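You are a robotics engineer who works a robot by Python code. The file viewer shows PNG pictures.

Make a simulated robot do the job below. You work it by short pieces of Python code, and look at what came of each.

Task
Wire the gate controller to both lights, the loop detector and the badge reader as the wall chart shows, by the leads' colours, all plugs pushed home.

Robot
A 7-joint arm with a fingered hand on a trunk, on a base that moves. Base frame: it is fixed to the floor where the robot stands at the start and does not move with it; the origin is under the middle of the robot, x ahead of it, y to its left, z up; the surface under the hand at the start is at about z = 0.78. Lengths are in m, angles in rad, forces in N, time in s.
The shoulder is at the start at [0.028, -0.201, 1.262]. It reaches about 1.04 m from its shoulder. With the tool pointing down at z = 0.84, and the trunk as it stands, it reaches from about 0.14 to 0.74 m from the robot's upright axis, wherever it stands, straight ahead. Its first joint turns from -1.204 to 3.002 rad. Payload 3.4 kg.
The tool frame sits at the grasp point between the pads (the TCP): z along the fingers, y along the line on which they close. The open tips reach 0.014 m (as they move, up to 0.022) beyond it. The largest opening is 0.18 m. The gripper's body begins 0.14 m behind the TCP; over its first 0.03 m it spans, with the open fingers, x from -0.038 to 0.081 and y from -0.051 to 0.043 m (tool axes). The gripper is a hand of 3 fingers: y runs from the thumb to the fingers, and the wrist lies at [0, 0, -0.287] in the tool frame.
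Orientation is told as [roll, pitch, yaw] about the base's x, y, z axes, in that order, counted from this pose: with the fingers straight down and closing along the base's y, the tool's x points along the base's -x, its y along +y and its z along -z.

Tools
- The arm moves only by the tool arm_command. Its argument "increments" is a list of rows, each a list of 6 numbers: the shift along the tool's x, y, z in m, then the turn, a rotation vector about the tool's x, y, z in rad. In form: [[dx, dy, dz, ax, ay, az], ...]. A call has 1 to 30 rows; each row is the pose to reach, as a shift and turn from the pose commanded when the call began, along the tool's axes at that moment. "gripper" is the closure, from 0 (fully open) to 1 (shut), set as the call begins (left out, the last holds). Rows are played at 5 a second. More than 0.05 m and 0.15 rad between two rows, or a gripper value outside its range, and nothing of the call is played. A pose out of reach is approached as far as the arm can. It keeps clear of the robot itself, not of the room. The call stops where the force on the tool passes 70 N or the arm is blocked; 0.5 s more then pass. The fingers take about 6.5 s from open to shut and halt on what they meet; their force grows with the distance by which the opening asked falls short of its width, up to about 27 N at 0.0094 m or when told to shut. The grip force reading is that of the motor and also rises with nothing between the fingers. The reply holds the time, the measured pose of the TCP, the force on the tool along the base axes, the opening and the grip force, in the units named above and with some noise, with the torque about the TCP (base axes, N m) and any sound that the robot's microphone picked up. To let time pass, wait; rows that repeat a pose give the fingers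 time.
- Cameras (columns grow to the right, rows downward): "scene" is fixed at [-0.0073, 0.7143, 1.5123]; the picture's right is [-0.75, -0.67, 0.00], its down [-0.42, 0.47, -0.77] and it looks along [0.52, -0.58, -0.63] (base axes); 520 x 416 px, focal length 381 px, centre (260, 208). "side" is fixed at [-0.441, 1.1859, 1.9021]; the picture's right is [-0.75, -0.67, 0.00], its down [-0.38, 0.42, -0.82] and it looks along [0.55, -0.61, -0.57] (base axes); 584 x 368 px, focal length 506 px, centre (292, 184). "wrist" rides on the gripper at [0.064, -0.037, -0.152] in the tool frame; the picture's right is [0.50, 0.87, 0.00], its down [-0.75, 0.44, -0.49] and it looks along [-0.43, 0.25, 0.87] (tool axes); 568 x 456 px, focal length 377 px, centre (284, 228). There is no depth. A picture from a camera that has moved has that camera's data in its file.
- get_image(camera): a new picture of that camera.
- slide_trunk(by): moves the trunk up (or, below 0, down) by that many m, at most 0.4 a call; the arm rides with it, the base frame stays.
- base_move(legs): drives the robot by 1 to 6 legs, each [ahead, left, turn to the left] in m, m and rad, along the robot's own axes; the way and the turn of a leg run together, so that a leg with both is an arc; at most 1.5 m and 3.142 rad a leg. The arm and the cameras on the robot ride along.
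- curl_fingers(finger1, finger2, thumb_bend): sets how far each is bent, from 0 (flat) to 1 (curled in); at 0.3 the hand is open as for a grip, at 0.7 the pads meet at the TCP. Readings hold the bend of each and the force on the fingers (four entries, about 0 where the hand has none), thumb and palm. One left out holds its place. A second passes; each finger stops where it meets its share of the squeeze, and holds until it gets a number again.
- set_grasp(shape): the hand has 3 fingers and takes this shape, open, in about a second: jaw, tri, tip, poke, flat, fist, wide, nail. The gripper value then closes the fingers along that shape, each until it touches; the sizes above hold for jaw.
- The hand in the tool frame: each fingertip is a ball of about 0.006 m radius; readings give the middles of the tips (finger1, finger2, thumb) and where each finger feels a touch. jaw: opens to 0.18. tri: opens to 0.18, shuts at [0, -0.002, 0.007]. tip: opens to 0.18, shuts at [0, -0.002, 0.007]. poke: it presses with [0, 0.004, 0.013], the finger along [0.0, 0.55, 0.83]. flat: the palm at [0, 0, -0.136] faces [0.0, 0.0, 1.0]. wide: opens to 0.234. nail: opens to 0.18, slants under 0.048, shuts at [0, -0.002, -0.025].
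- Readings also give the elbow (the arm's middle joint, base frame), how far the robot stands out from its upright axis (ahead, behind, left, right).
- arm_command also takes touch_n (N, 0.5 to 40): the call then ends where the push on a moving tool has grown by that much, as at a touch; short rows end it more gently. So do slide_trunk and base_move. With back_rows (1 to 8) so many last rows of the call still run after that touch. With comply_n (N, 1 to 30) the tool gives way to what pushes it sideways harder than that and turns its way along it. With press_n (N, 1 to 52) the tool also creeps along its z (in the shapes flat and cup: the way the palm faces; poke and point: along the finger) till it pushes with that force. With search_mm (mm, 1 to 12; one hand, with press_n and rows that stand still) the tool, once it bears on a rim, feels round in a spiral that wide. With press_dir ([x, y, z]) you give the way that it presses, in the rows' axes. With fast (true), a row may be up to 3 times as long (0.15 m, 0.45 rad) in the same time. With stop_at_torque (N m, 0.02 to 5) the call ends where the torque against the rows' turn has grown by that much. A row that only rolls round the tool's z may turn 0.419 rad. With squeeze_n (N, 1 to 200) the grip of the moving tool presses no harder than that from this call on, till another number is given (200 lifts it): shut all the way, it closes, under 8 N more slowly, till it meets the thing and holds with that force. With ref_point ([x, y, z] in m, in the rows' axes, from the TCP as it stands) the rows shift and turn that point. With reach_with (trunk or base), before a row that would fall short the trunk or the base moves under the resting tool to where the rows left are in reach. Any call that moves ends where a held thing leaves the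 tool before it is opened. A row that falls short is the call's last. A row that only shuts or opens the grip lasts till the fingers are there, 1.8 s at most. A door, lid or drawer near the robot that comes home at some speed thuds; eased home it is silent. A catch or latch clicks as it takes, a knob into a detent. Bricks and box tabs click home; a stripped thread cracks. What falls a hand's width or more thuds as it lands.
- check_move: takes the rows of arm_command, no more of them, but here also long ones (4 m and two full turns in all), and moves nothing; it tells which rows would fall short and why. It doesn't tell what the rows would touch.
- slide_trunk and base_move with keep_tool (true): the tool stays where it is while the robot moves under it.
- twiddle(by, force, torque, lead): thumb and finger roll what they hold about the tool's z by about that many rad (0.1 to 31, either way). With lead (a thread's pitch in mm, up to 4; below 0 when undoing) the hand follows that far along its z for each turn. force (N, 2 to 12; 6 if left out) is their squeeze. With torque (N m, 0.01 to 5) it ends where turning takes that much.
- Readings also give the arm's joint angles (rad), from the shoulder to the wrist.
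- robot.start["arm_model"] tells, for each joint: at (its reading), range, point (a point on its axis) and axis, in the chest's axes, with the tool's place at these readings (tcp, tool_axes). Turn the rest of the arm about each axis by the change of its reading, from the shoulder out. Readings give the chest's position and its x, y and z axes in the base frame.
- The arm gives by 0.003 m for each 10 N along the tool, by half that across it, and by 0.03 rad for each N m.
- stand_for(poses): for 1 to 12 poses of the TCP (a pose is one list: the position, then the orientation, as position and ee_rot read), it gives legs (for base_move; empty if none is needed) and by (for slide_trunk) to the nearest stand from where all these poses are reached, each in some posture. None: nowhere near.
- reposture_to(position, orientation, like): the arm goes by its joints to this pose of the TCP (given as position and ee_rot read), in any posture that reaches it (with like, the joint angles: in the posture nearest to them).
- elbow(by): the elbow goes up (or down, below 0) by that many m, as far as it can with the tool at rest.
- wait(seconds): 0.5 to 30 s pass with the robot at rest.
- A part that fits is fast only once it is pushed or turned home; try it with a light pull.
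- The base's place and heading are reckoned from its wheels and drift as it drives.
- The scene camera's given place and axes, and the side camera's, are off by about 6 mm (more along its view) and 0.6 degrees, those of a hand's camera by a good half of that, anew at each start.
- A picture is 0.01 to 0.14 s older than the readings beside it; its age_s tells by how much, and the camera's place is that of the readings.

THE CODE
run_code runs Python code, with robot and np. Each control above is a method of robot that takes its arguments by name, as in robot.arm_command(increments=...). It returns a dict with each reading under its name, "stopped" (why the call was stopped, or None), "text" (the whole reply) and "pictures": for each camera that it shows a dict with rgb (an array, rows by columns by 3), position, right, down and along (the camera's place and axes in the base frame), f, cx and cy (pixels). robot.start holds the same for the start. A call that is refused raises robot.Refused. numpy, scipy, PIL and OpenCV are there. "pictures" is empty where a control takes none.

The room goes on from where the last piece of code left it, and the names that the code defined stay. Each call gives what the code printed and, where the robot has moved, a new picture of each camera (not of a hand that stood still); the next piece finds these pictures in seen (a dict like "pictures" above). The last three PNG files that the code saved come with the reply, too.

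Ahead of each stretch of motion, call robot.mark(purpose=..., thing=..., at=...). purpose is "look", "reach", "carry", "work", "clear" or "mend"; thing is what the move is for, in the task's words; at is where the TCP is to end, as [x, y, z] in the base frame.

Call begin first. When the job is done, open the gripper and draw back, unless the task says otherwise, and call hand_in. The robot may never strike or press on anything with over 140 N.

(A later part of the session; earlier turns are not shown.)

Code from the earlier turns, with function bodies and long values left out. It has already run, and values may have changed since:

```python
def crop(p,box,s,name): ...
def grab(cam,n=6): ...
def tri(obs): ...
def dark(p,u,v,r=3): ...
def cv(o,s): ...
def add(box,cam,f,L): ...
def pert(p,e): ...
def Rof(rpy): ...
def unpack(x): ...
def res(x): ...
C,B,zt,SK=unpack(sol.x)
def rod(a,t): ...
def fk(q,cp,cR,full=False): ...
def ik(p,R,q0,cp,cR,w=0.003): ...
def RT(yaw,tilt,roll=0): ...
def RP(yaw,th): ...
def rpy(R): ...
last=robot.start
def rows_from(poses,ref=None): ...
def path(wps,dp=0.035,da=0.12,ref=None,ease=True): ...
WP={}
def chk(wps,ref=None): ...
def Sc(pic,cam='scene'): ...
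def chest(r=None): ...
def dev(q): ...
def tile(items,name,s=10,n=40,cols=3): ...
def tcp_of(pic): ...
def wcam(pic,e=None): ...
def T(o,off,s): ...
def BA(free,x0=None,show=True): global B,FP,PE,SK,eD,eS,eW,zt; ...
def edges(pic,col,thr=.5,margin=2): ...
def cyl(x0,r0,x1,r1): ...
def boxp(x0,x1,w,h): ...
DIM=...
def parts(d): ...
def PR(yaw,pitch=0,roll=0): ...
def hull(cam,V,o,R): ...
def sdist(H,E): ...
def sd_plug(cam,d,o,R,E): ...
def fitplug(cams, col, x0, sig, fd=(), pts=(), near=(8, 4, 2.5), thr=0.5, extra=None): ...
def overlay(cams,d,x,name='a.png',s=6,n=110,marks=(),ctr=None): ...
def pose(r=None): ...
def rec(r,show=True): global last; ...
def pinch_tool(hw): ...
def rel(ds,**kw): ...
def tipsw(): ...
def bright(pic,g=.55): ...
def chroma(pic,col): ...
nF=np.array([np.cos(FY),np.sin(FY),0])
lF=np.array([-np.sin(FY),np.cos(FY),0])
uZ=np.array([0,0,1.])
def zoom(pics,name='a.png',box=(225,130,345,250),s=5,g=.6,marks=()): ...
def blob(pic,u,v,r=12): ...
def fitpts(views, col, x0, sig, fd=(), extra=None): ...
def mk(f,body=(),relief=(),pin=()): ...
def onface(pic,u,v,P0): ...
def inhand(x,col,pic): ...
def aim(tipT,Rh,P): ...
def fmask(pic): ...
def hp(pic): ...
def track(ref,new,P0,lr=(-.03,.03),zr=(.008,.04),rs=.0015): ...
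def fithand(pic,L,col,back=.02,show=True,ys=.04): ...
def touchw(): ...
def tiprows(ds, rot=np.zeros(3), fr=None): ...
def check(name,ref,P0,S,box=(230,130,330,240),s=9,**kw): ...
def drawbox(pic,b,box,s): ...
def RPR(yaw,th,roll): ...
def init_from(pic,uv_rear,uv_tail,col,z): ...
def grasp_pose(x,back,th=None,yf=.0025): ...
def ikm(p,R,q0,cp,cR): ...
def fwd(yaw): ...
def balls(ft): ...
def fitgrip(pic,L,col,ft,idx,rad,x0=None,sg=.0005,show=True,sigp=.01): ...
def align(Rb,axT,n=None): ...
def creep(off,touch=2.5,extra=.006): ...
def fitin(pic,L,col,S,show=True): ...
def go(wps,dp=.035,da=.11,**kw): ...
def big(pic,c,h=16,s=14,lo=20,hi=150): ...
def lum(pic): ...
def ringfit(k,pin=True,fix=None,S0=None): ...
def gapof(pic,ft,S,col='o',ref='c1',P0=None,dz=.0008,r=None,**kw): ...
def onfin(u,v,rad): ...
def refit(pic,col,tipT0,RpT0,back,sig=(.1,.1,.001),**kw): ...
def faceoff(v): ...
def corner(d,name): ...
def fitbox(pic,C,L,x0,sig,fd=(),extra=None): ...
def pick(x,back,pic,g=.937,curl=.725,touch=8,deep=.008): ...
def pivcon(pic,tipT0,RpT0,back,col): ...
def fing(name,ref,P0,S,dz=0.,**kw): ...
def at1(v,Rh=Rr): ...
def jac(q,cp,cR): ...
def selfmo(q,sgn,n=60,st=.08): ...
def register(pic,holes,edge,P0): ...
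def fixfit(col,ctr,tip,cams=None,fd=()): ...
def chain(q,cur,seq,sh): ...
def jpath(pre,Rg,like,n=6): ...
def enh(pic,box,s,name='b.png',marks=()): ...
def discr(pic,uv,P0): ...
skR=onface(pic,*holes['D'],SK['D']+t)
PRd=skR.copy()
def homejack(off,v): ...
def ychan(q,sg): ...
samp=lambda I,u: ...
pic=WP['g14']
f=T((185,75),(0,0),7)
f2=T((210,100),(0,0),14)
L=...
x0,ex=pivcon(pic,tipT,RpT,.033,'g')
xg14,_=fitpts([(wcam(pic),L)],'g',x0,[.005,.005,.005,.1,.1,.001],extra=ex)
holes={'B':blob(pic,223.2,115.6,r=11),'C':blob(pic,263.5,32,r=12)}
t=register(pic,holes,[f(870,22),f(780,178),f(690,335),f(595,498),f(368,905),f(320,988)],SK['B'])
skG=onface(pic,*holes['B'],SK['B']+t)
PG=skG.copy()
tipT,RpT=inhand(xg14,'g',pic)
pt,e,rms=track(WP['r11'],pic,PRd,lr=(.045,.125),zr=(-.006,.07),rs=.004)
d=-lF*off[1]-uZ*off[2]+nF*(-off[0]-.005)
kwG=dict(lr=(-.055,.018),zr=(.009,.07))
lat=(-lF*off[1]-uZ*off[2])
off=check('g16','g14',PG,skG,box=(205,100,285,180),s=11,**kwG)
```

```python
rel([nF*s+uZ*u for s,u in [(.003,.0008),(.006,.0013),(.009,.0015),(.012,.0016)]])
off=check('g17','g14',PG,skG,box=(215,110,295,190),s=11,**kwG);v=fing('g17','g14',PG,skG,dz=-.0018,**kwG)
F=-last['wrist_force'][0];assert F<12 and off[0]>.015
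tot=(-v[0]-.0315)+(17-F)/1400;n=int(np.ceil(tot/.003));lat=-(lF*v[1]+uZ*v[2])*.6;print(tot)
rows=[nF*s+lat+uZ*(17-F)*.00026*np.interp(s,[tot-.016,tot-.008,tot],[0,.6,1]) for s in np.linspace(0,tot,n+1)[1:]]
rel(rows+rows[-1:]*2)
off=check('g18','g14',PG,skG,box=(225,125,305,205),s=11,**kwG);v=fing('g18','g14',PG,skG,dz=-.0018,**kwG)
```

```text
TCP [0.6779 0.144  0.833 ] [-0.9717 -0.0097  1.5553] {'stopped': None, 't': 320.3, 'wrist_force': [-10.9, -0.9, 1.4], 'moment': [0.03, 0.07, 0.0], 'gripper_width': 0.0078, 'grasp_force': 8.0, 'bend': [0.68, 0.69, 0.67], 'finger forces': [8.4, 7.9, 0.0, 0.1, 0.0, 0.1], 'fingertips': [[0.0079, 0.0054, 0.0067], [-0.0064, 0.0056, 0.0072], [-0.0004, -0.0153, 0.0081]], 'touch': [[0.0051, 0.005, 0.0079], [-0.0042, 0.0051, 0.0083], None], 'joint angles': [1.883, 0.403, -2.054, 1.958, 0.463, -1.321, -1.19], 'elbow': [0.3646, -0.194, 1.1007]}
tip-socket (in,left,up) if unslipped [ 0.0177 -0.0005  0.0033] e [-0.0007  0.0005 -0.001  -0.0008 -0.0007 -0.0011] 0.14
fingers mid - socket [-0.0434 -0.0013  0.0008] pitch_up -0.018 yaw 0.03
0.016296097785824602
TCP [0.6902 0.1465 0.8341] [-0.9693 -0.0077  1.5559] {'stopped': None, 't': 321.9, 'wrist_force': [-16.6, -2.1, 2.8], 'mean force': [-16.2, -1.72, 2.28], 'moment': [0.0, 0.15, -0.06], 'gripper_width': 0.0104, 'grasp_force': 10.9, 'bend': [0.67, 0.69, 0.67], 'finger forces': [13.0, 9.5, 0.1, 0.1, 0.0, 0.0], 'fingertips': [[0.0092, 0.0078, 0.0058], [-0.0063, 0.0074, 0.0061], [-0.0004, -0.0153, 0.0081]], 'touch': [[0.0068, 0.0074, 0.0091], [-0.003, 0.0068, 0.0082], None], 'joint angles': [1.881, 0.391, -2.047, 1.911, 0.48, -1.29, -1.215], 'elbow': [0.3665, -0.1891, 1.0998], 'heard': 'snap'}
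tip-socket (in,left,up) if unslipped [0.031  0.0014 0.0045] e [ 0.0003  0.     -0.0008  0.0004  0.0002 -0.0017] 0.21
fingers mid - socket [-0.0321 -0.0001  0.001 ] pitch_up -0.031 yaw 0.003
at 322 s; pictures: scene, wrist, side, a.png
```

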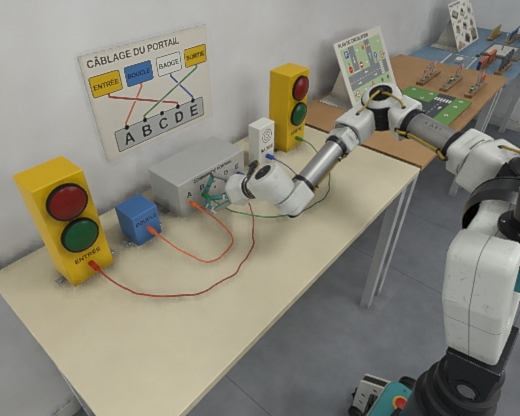

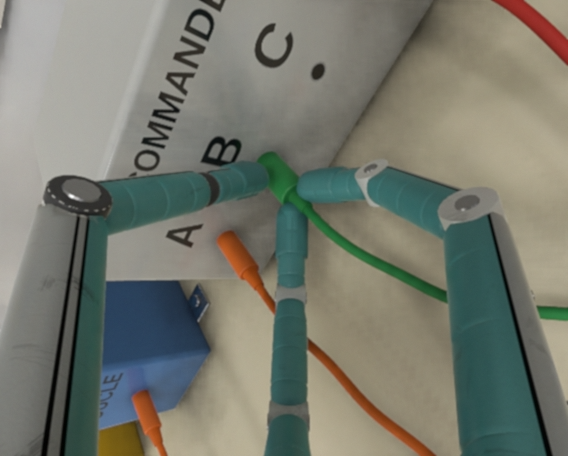

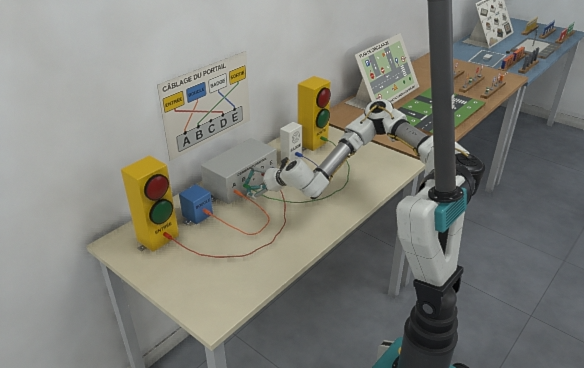

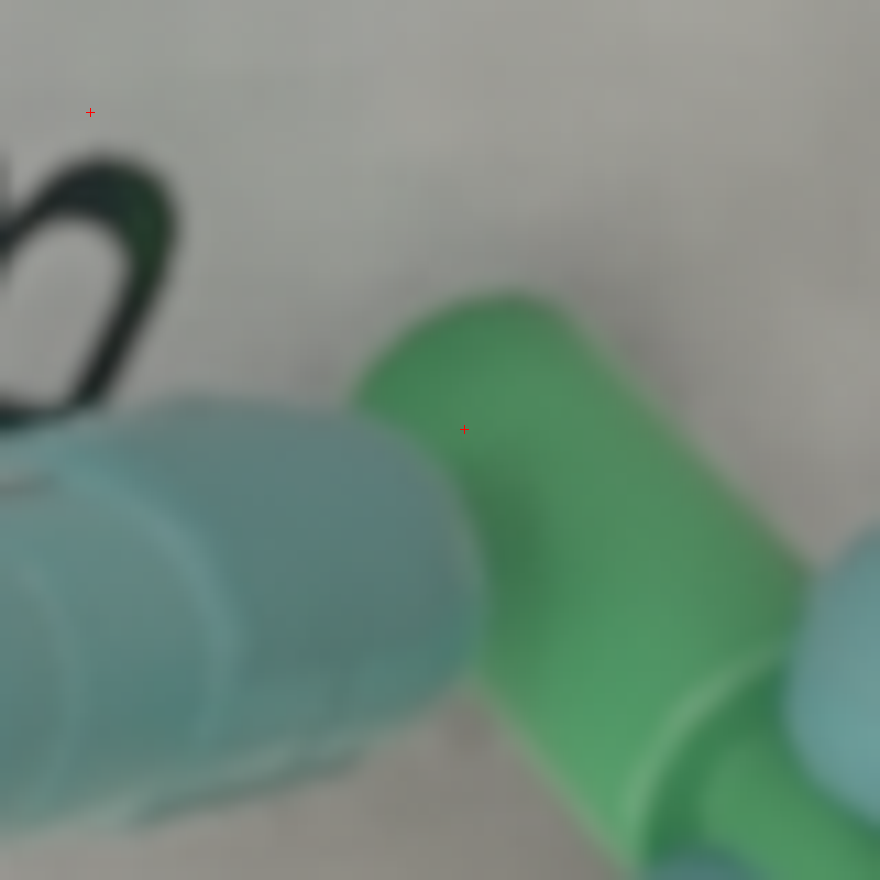

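```python
b_=-uZ*.0045-nF*.012-lF*.0008
r=rel([b_*s for s in (.33,.67,1)]+[b_-nF*.003]*3)
print(r['text'] if isinstance(r,dict) else r)
check('g19','g14',PG,skG,box=(225,125,305,205),s=11,**kwG); fing('g19','g14',PG,skG,dz=-.0018,**kwG)
```

```text
TCP [0.6858 0.1445 0.8286] [-0.9792 -0.0088  1.5542] {'stopped': None, 't': 323.4, 'wrist_force': [3.3, 0.8, 1.5], 'mean force': [3.76, 0.83, 1.43], 'moment': [0.01, -0.01, 0.0], 'gripper_width': 0.0044, 'grasp_force': 4.2, 'bend': [0.69, 0.69, 0.67], 'finger forces': [3.7, 4.5, 0.1, 0.0, 0.0, 0.0], 'fingertips': [[0.0067, 0.0028, 0.0069], [-0.0078, 0.0034, 0.0069], [-0.0004, -0.0153, 0.0081]], 'touch': [[0.0018, 0.0016, 0.0083], [-0.0044, 0.0015, 0.0067], None], 'joint angles': [1.873, 0.403, -2.054, 1.941, 0.447, -1.314, -1.194], 'elbow': [0.3642, -0.1944, 1.0987]}
t: 323.4
position: [0.685, 0.1429, 0.8291]
ee_rot: [-0.979, -0.008, 1.555]
wrist_force: [3.3, 0.8, 1.5]
mean force: [3.76, 0.83, 1.43]
moment: [0.01, -0.01, 0.0]
gripper_width: 0.0044
grasp_force: 4.2
shape: fingers
bend: [0.69, 0.69, 0.67]
finger forces: [3.7, 4.5, 0.1, 0.0, 0.0, 0.0]
fingertips: [[0.0067, 0.0028, 0.0069], [-0.0078, 0.0034, 0.0069], [-0.0004, -0.0153, 0.0081]]
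touch: [[0.0018, 0.0016, 0.0083], [-0.0044, 0.0015, 0.0067], -]
joint angles: [1.873, 0.403, -2.054, 1.941, 0.447, -1.314, -1.194]
elbow: [0.3642, -0.1944, 1.0987]
joints allow a turn about the tool's z of: [5.76, -2.269]
trunk travel left (down, up): [-0.188, 0.354]
robot x, y, heading: [-0.088, 0.1311, -0.002]
stands out: [0.792, 0.276, 0.26, 0.404]
chest position: [-0.0138, 0.1316, 1.0816]
chest axes: [[0.9769, 0.0007, -0.2135], [-0.0002, 1.0, 0.0026], [0.2135, -0.0025, 0.9769]]
tip-socket (in,left,up) if unslipped [ 0.025  -0.001   0.0005] e [-0.0013 -0.0004  0.0001  0.0009  0.0008 -0.0013] 0.16
fingers mid - socket [-0.0347 -0.0006 -0.0004] pitch_up 0.012 yaw 0.016
at 323 s; pictures: scene, wrist, side, a.png
```

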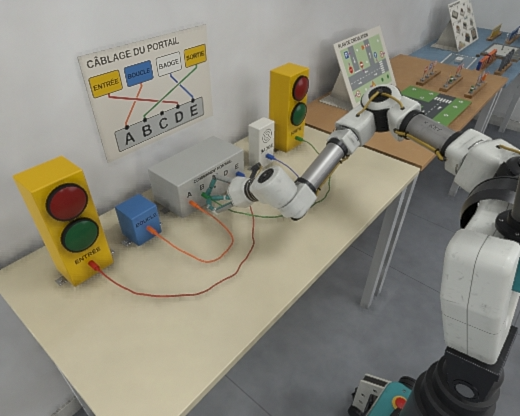

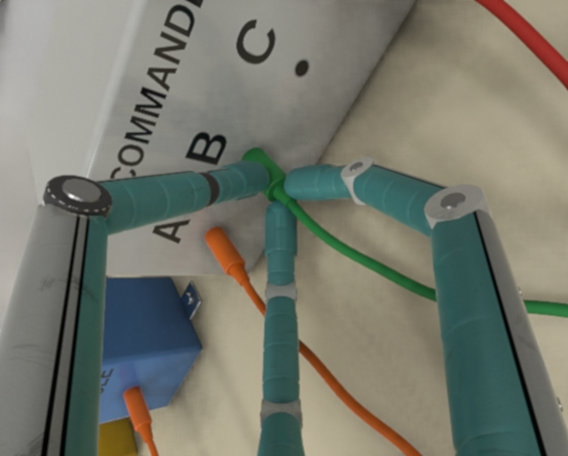

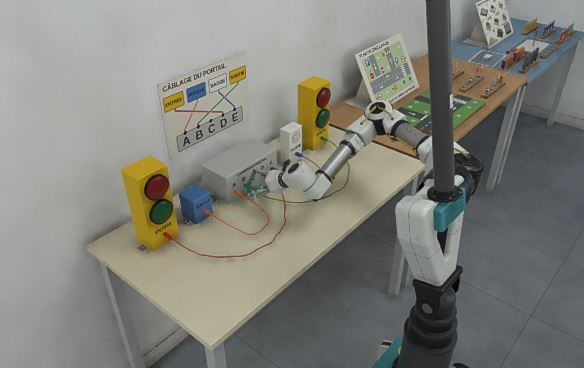

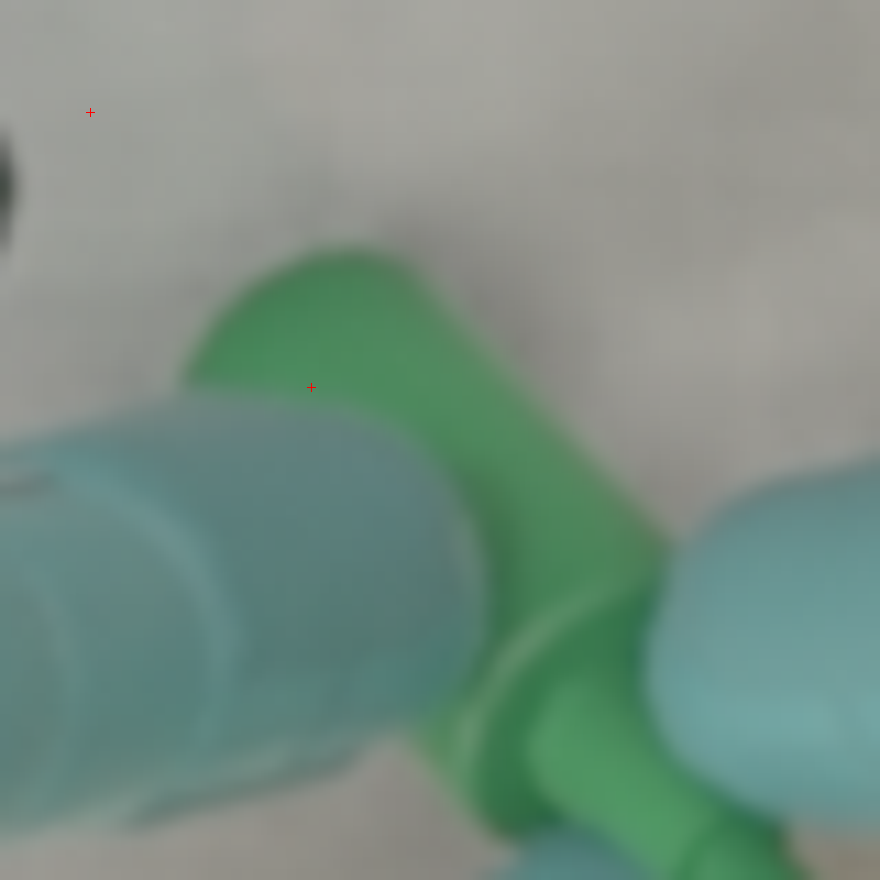

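```python
robot.mark(purpose='clear',thing='green lead plug in socket B',at=[0.55,0.12,0.98])
r=rel([[0,0,0],uZ*.008-nF*.004,uZ*.038-nF*.022],gripper=.875)
print(pose())
```

```text
TCP [0.6614 0.142  0.8651] [-0.9752 -0.0076  1.5559] {'stopped': None, 't': 324.8, 'wrist_force': [-0.3, -0.2, 0.5], 'moment': [0.01, -0.01, 0.01], 'gripper_width': 0.0211, 'grasp_force': 0.0, 'bend': [0.65, 0.65, 0.66], 'finger forces': [0.0, 0.1, 0.0, 0.0, 0.0, 0.0], 'fingertips': [[0.0156, 0.0094, 0.007], [-0.0146, 0.009, 0.0065], [0.0001, -0.017, 0.0088]], 'joint angles': [1.929, 0.428, -2.014, 2.04, 0.511, -1.381, -1.208], 'elbow': [0.3573, -0.2014, 1.1198]}
(array([0.6614, 0.142 , 0.8651]), array([[-0.0149, -0.5608,  0.8278],
       [-0.9999,  0.0147, -0.0081],
       [-0.0076, -0.8278, -0.561 ]]))
at 325 s; pictures: scene, wrist, side
```

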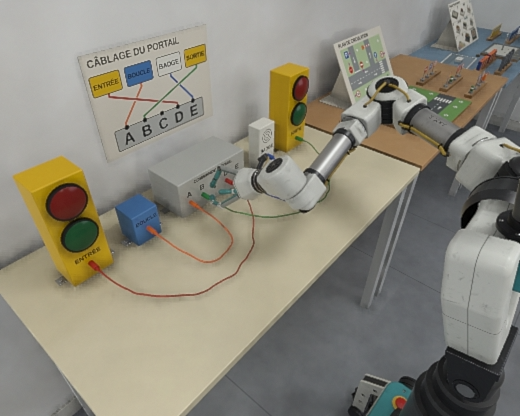

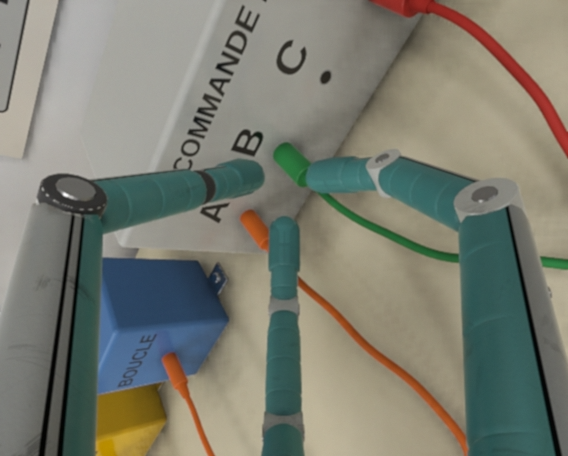

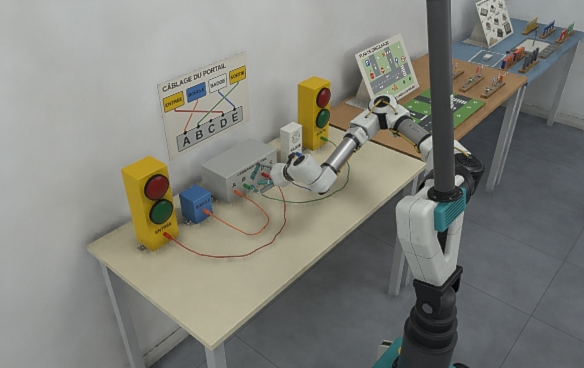

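```python
gE=grab('wrist',8); crop(gE,(225,110,365,270),6,'a.png')
p,R=pose()
tgt=np.array([.55,.12,.98])
r=go([(tgt,R)],dp=.012,gripper=0.0)
print(r['text'])
```

```text
TCP [0.5502 0.1217 0.9811] [-0.9754 -0.007   1.5525] {'stopped': None, 't': 328.2, 'wrist_force': [0.1, 0.3, 0.4], 'moment': [-0.01, 0.05, -0.01], 'gripper_width': 0.1795, 'grasp_force': 0.0, 'bend': [0.3, 0.3, 0.3], 'finger forces': [0.0, 0.0, 0.0, 0.0, 0.1, 0.0], 'fingertips': [[0.0845, 0.0477, 0.0061], [-0.0845, 0.0485, 0.0066], [0.0003, -0.0956, 0.0067]], 'joint angles': [2.15, 0.525, -1.869, 2.416, 0.778, -1.611, -1.166], 'elbow': [0.328, -0.2354, 1.1968]}
t: 328.2
position: [0.5506, 0.1222, 0.9823]
ee_rot: [-0.978, -0.007, 1.552]
wrist_force: [0.1, 0.3, 0.4]
moment: [-0.01, 0.05, -0.01]
gripper_width: 0.1795
grasp_force: 0.0
shape: jaw
bend: [0.3, 0.3, 0.3]
finger forces: [0.0, 0.0, 0.0, 0.0, 0.1, 0.0]
fingertips: [[0.0845, 0.0477, 0.0061], [-0.0845, 0.0485, 0.0066], [0.0003, -0.0956, 0.0067]]
joint angles: [2.15, 0.525, -1.869, 2.416, 0.778, -1.611, -1.166]
elbow: [0.328, -0.2354, 1.1968]
joints allow a turn about the tool's z of: [4.538, -2.269]
trunk travel left (down, up): [-0.188, 0.354]
robot x, y, heading: [-0.0881, 0.1311, -0.002]
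stands out: [0.702, 0.276, 0.26, 0.445]
chest position: [-0.0165, 0.1295, 1.082]
chest axes: [[0.9773, 0.0008, -0.2119], [-0.0002, 1.0, 0.003], [0.2119, -0.0029, 0.9773]]
at 328 s; pictures: scene, wrist, side, a.png
```

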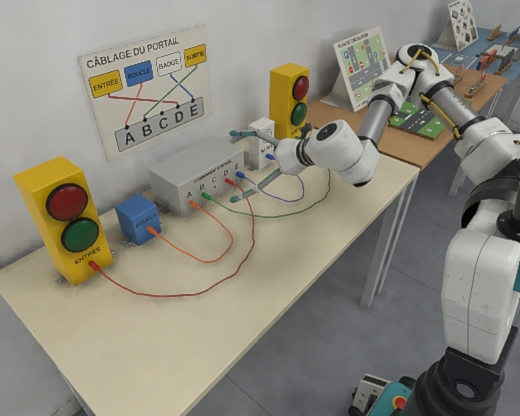

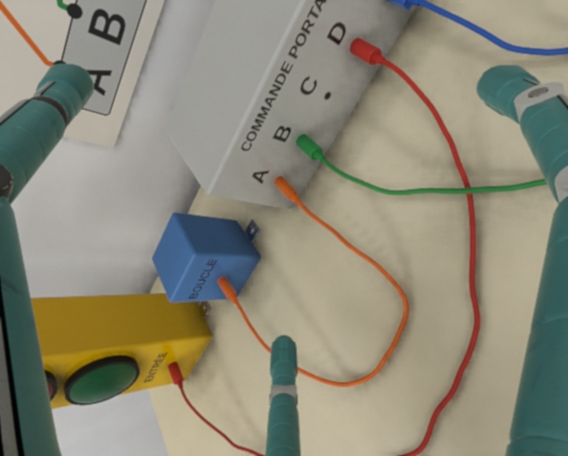

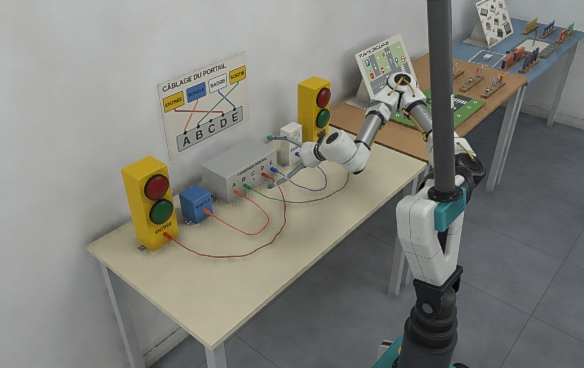

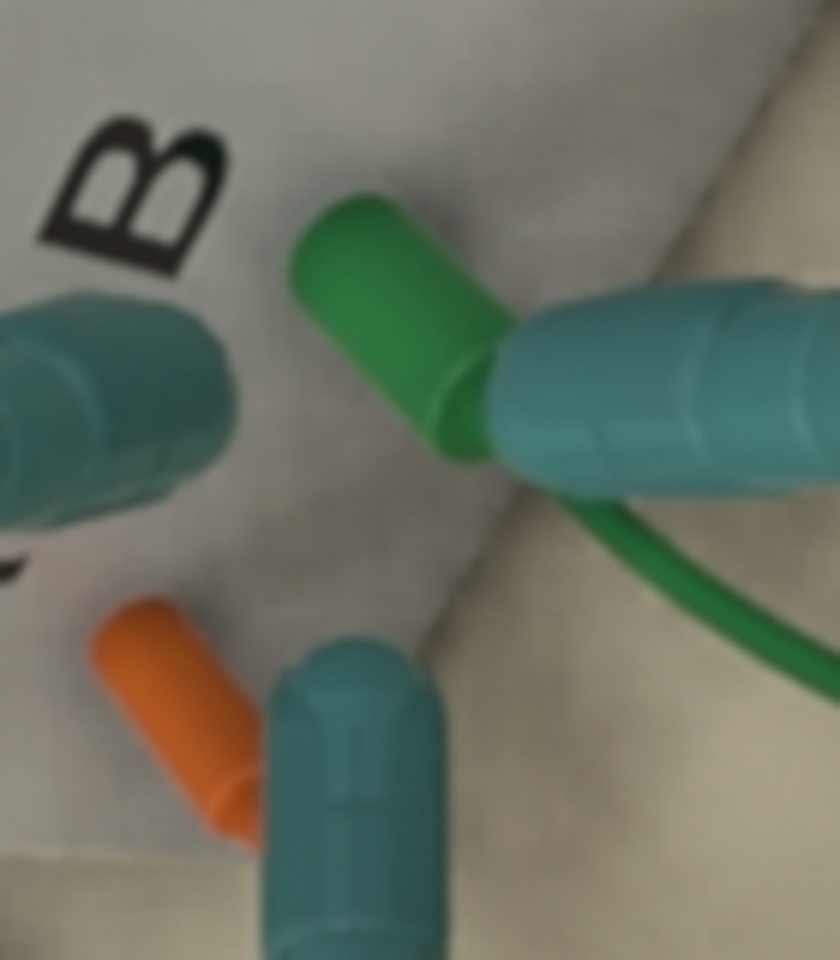

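```python
sF=grab('scene',10); dF=grab('side',10); wF=grab('wrist',6)
crop(sF,(70,20,350,300),4,'a.png')
crop(dF,(150,90,370,265),5,'b.png')
crop(sF,(75,22,225,165),7,'c.png')
```

```text
at 328 s; pictures: a.png, b.png, c.png
```

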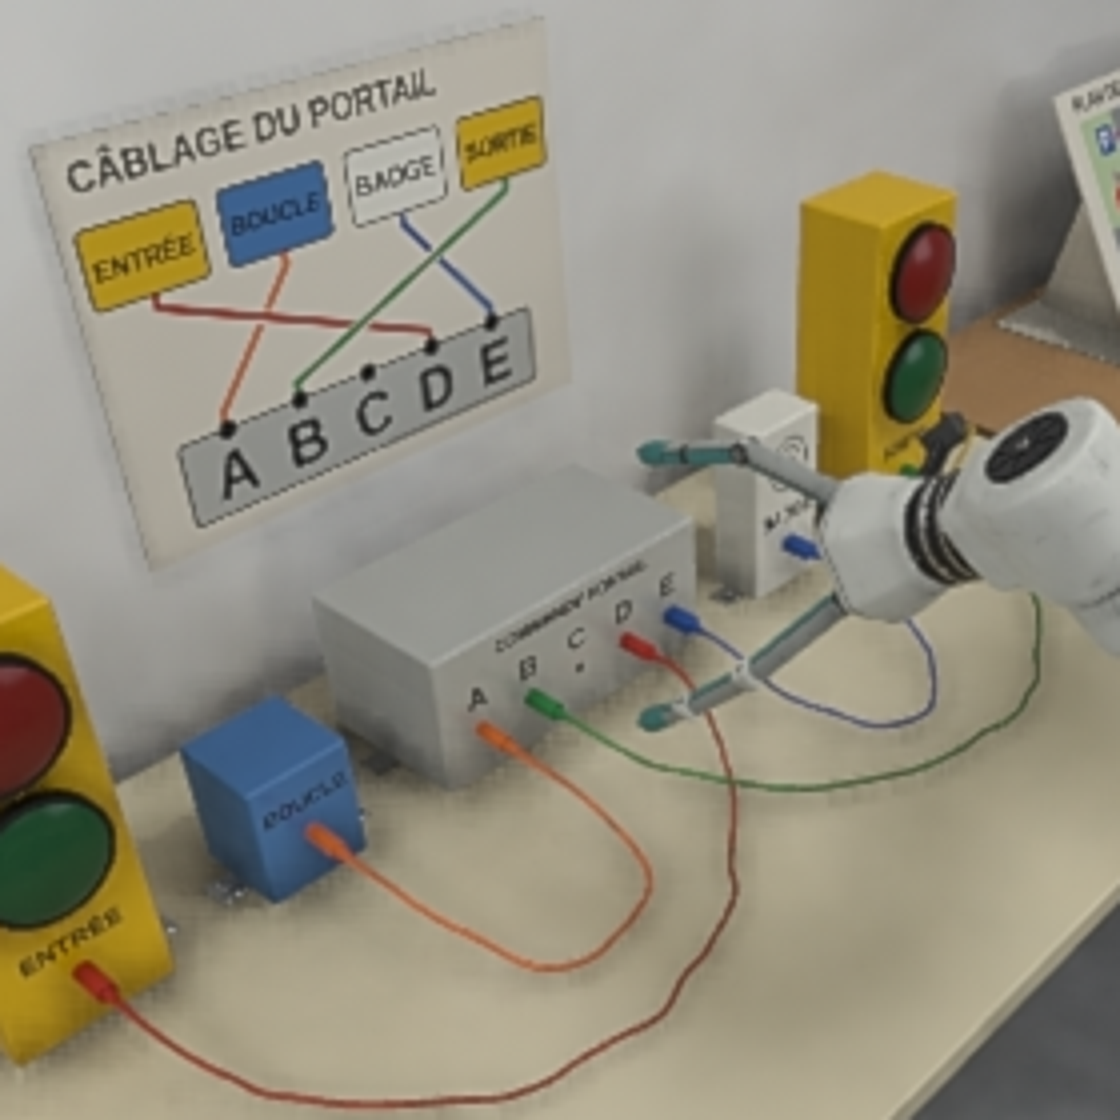

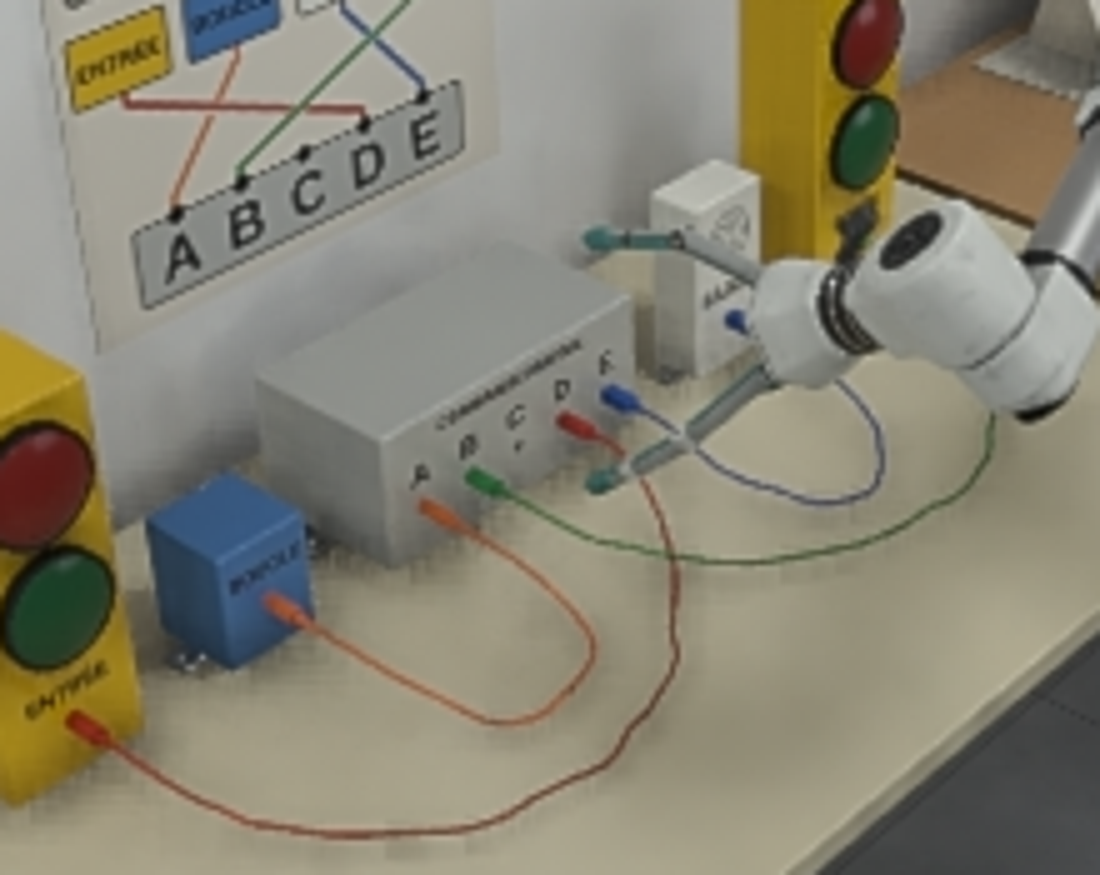

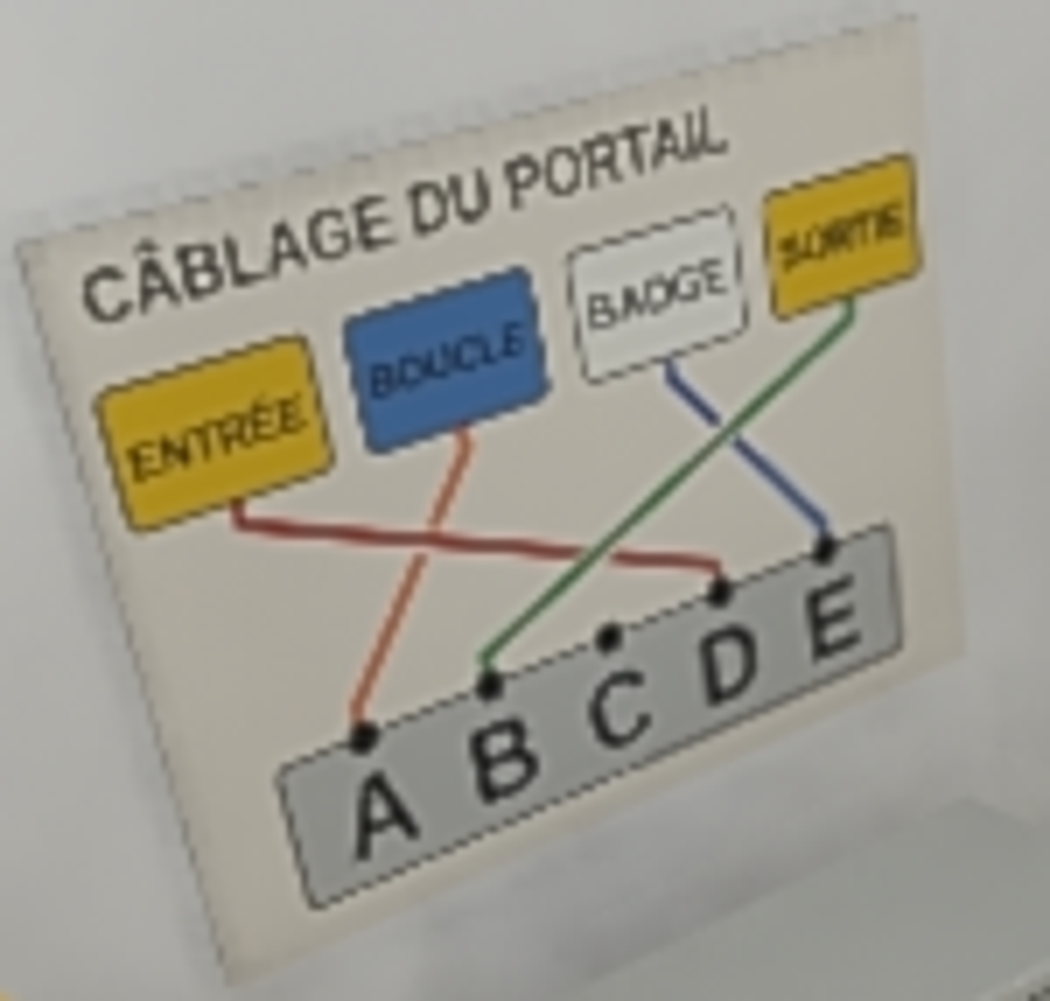

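Request:
hand_in()

```text
Handed in.
```

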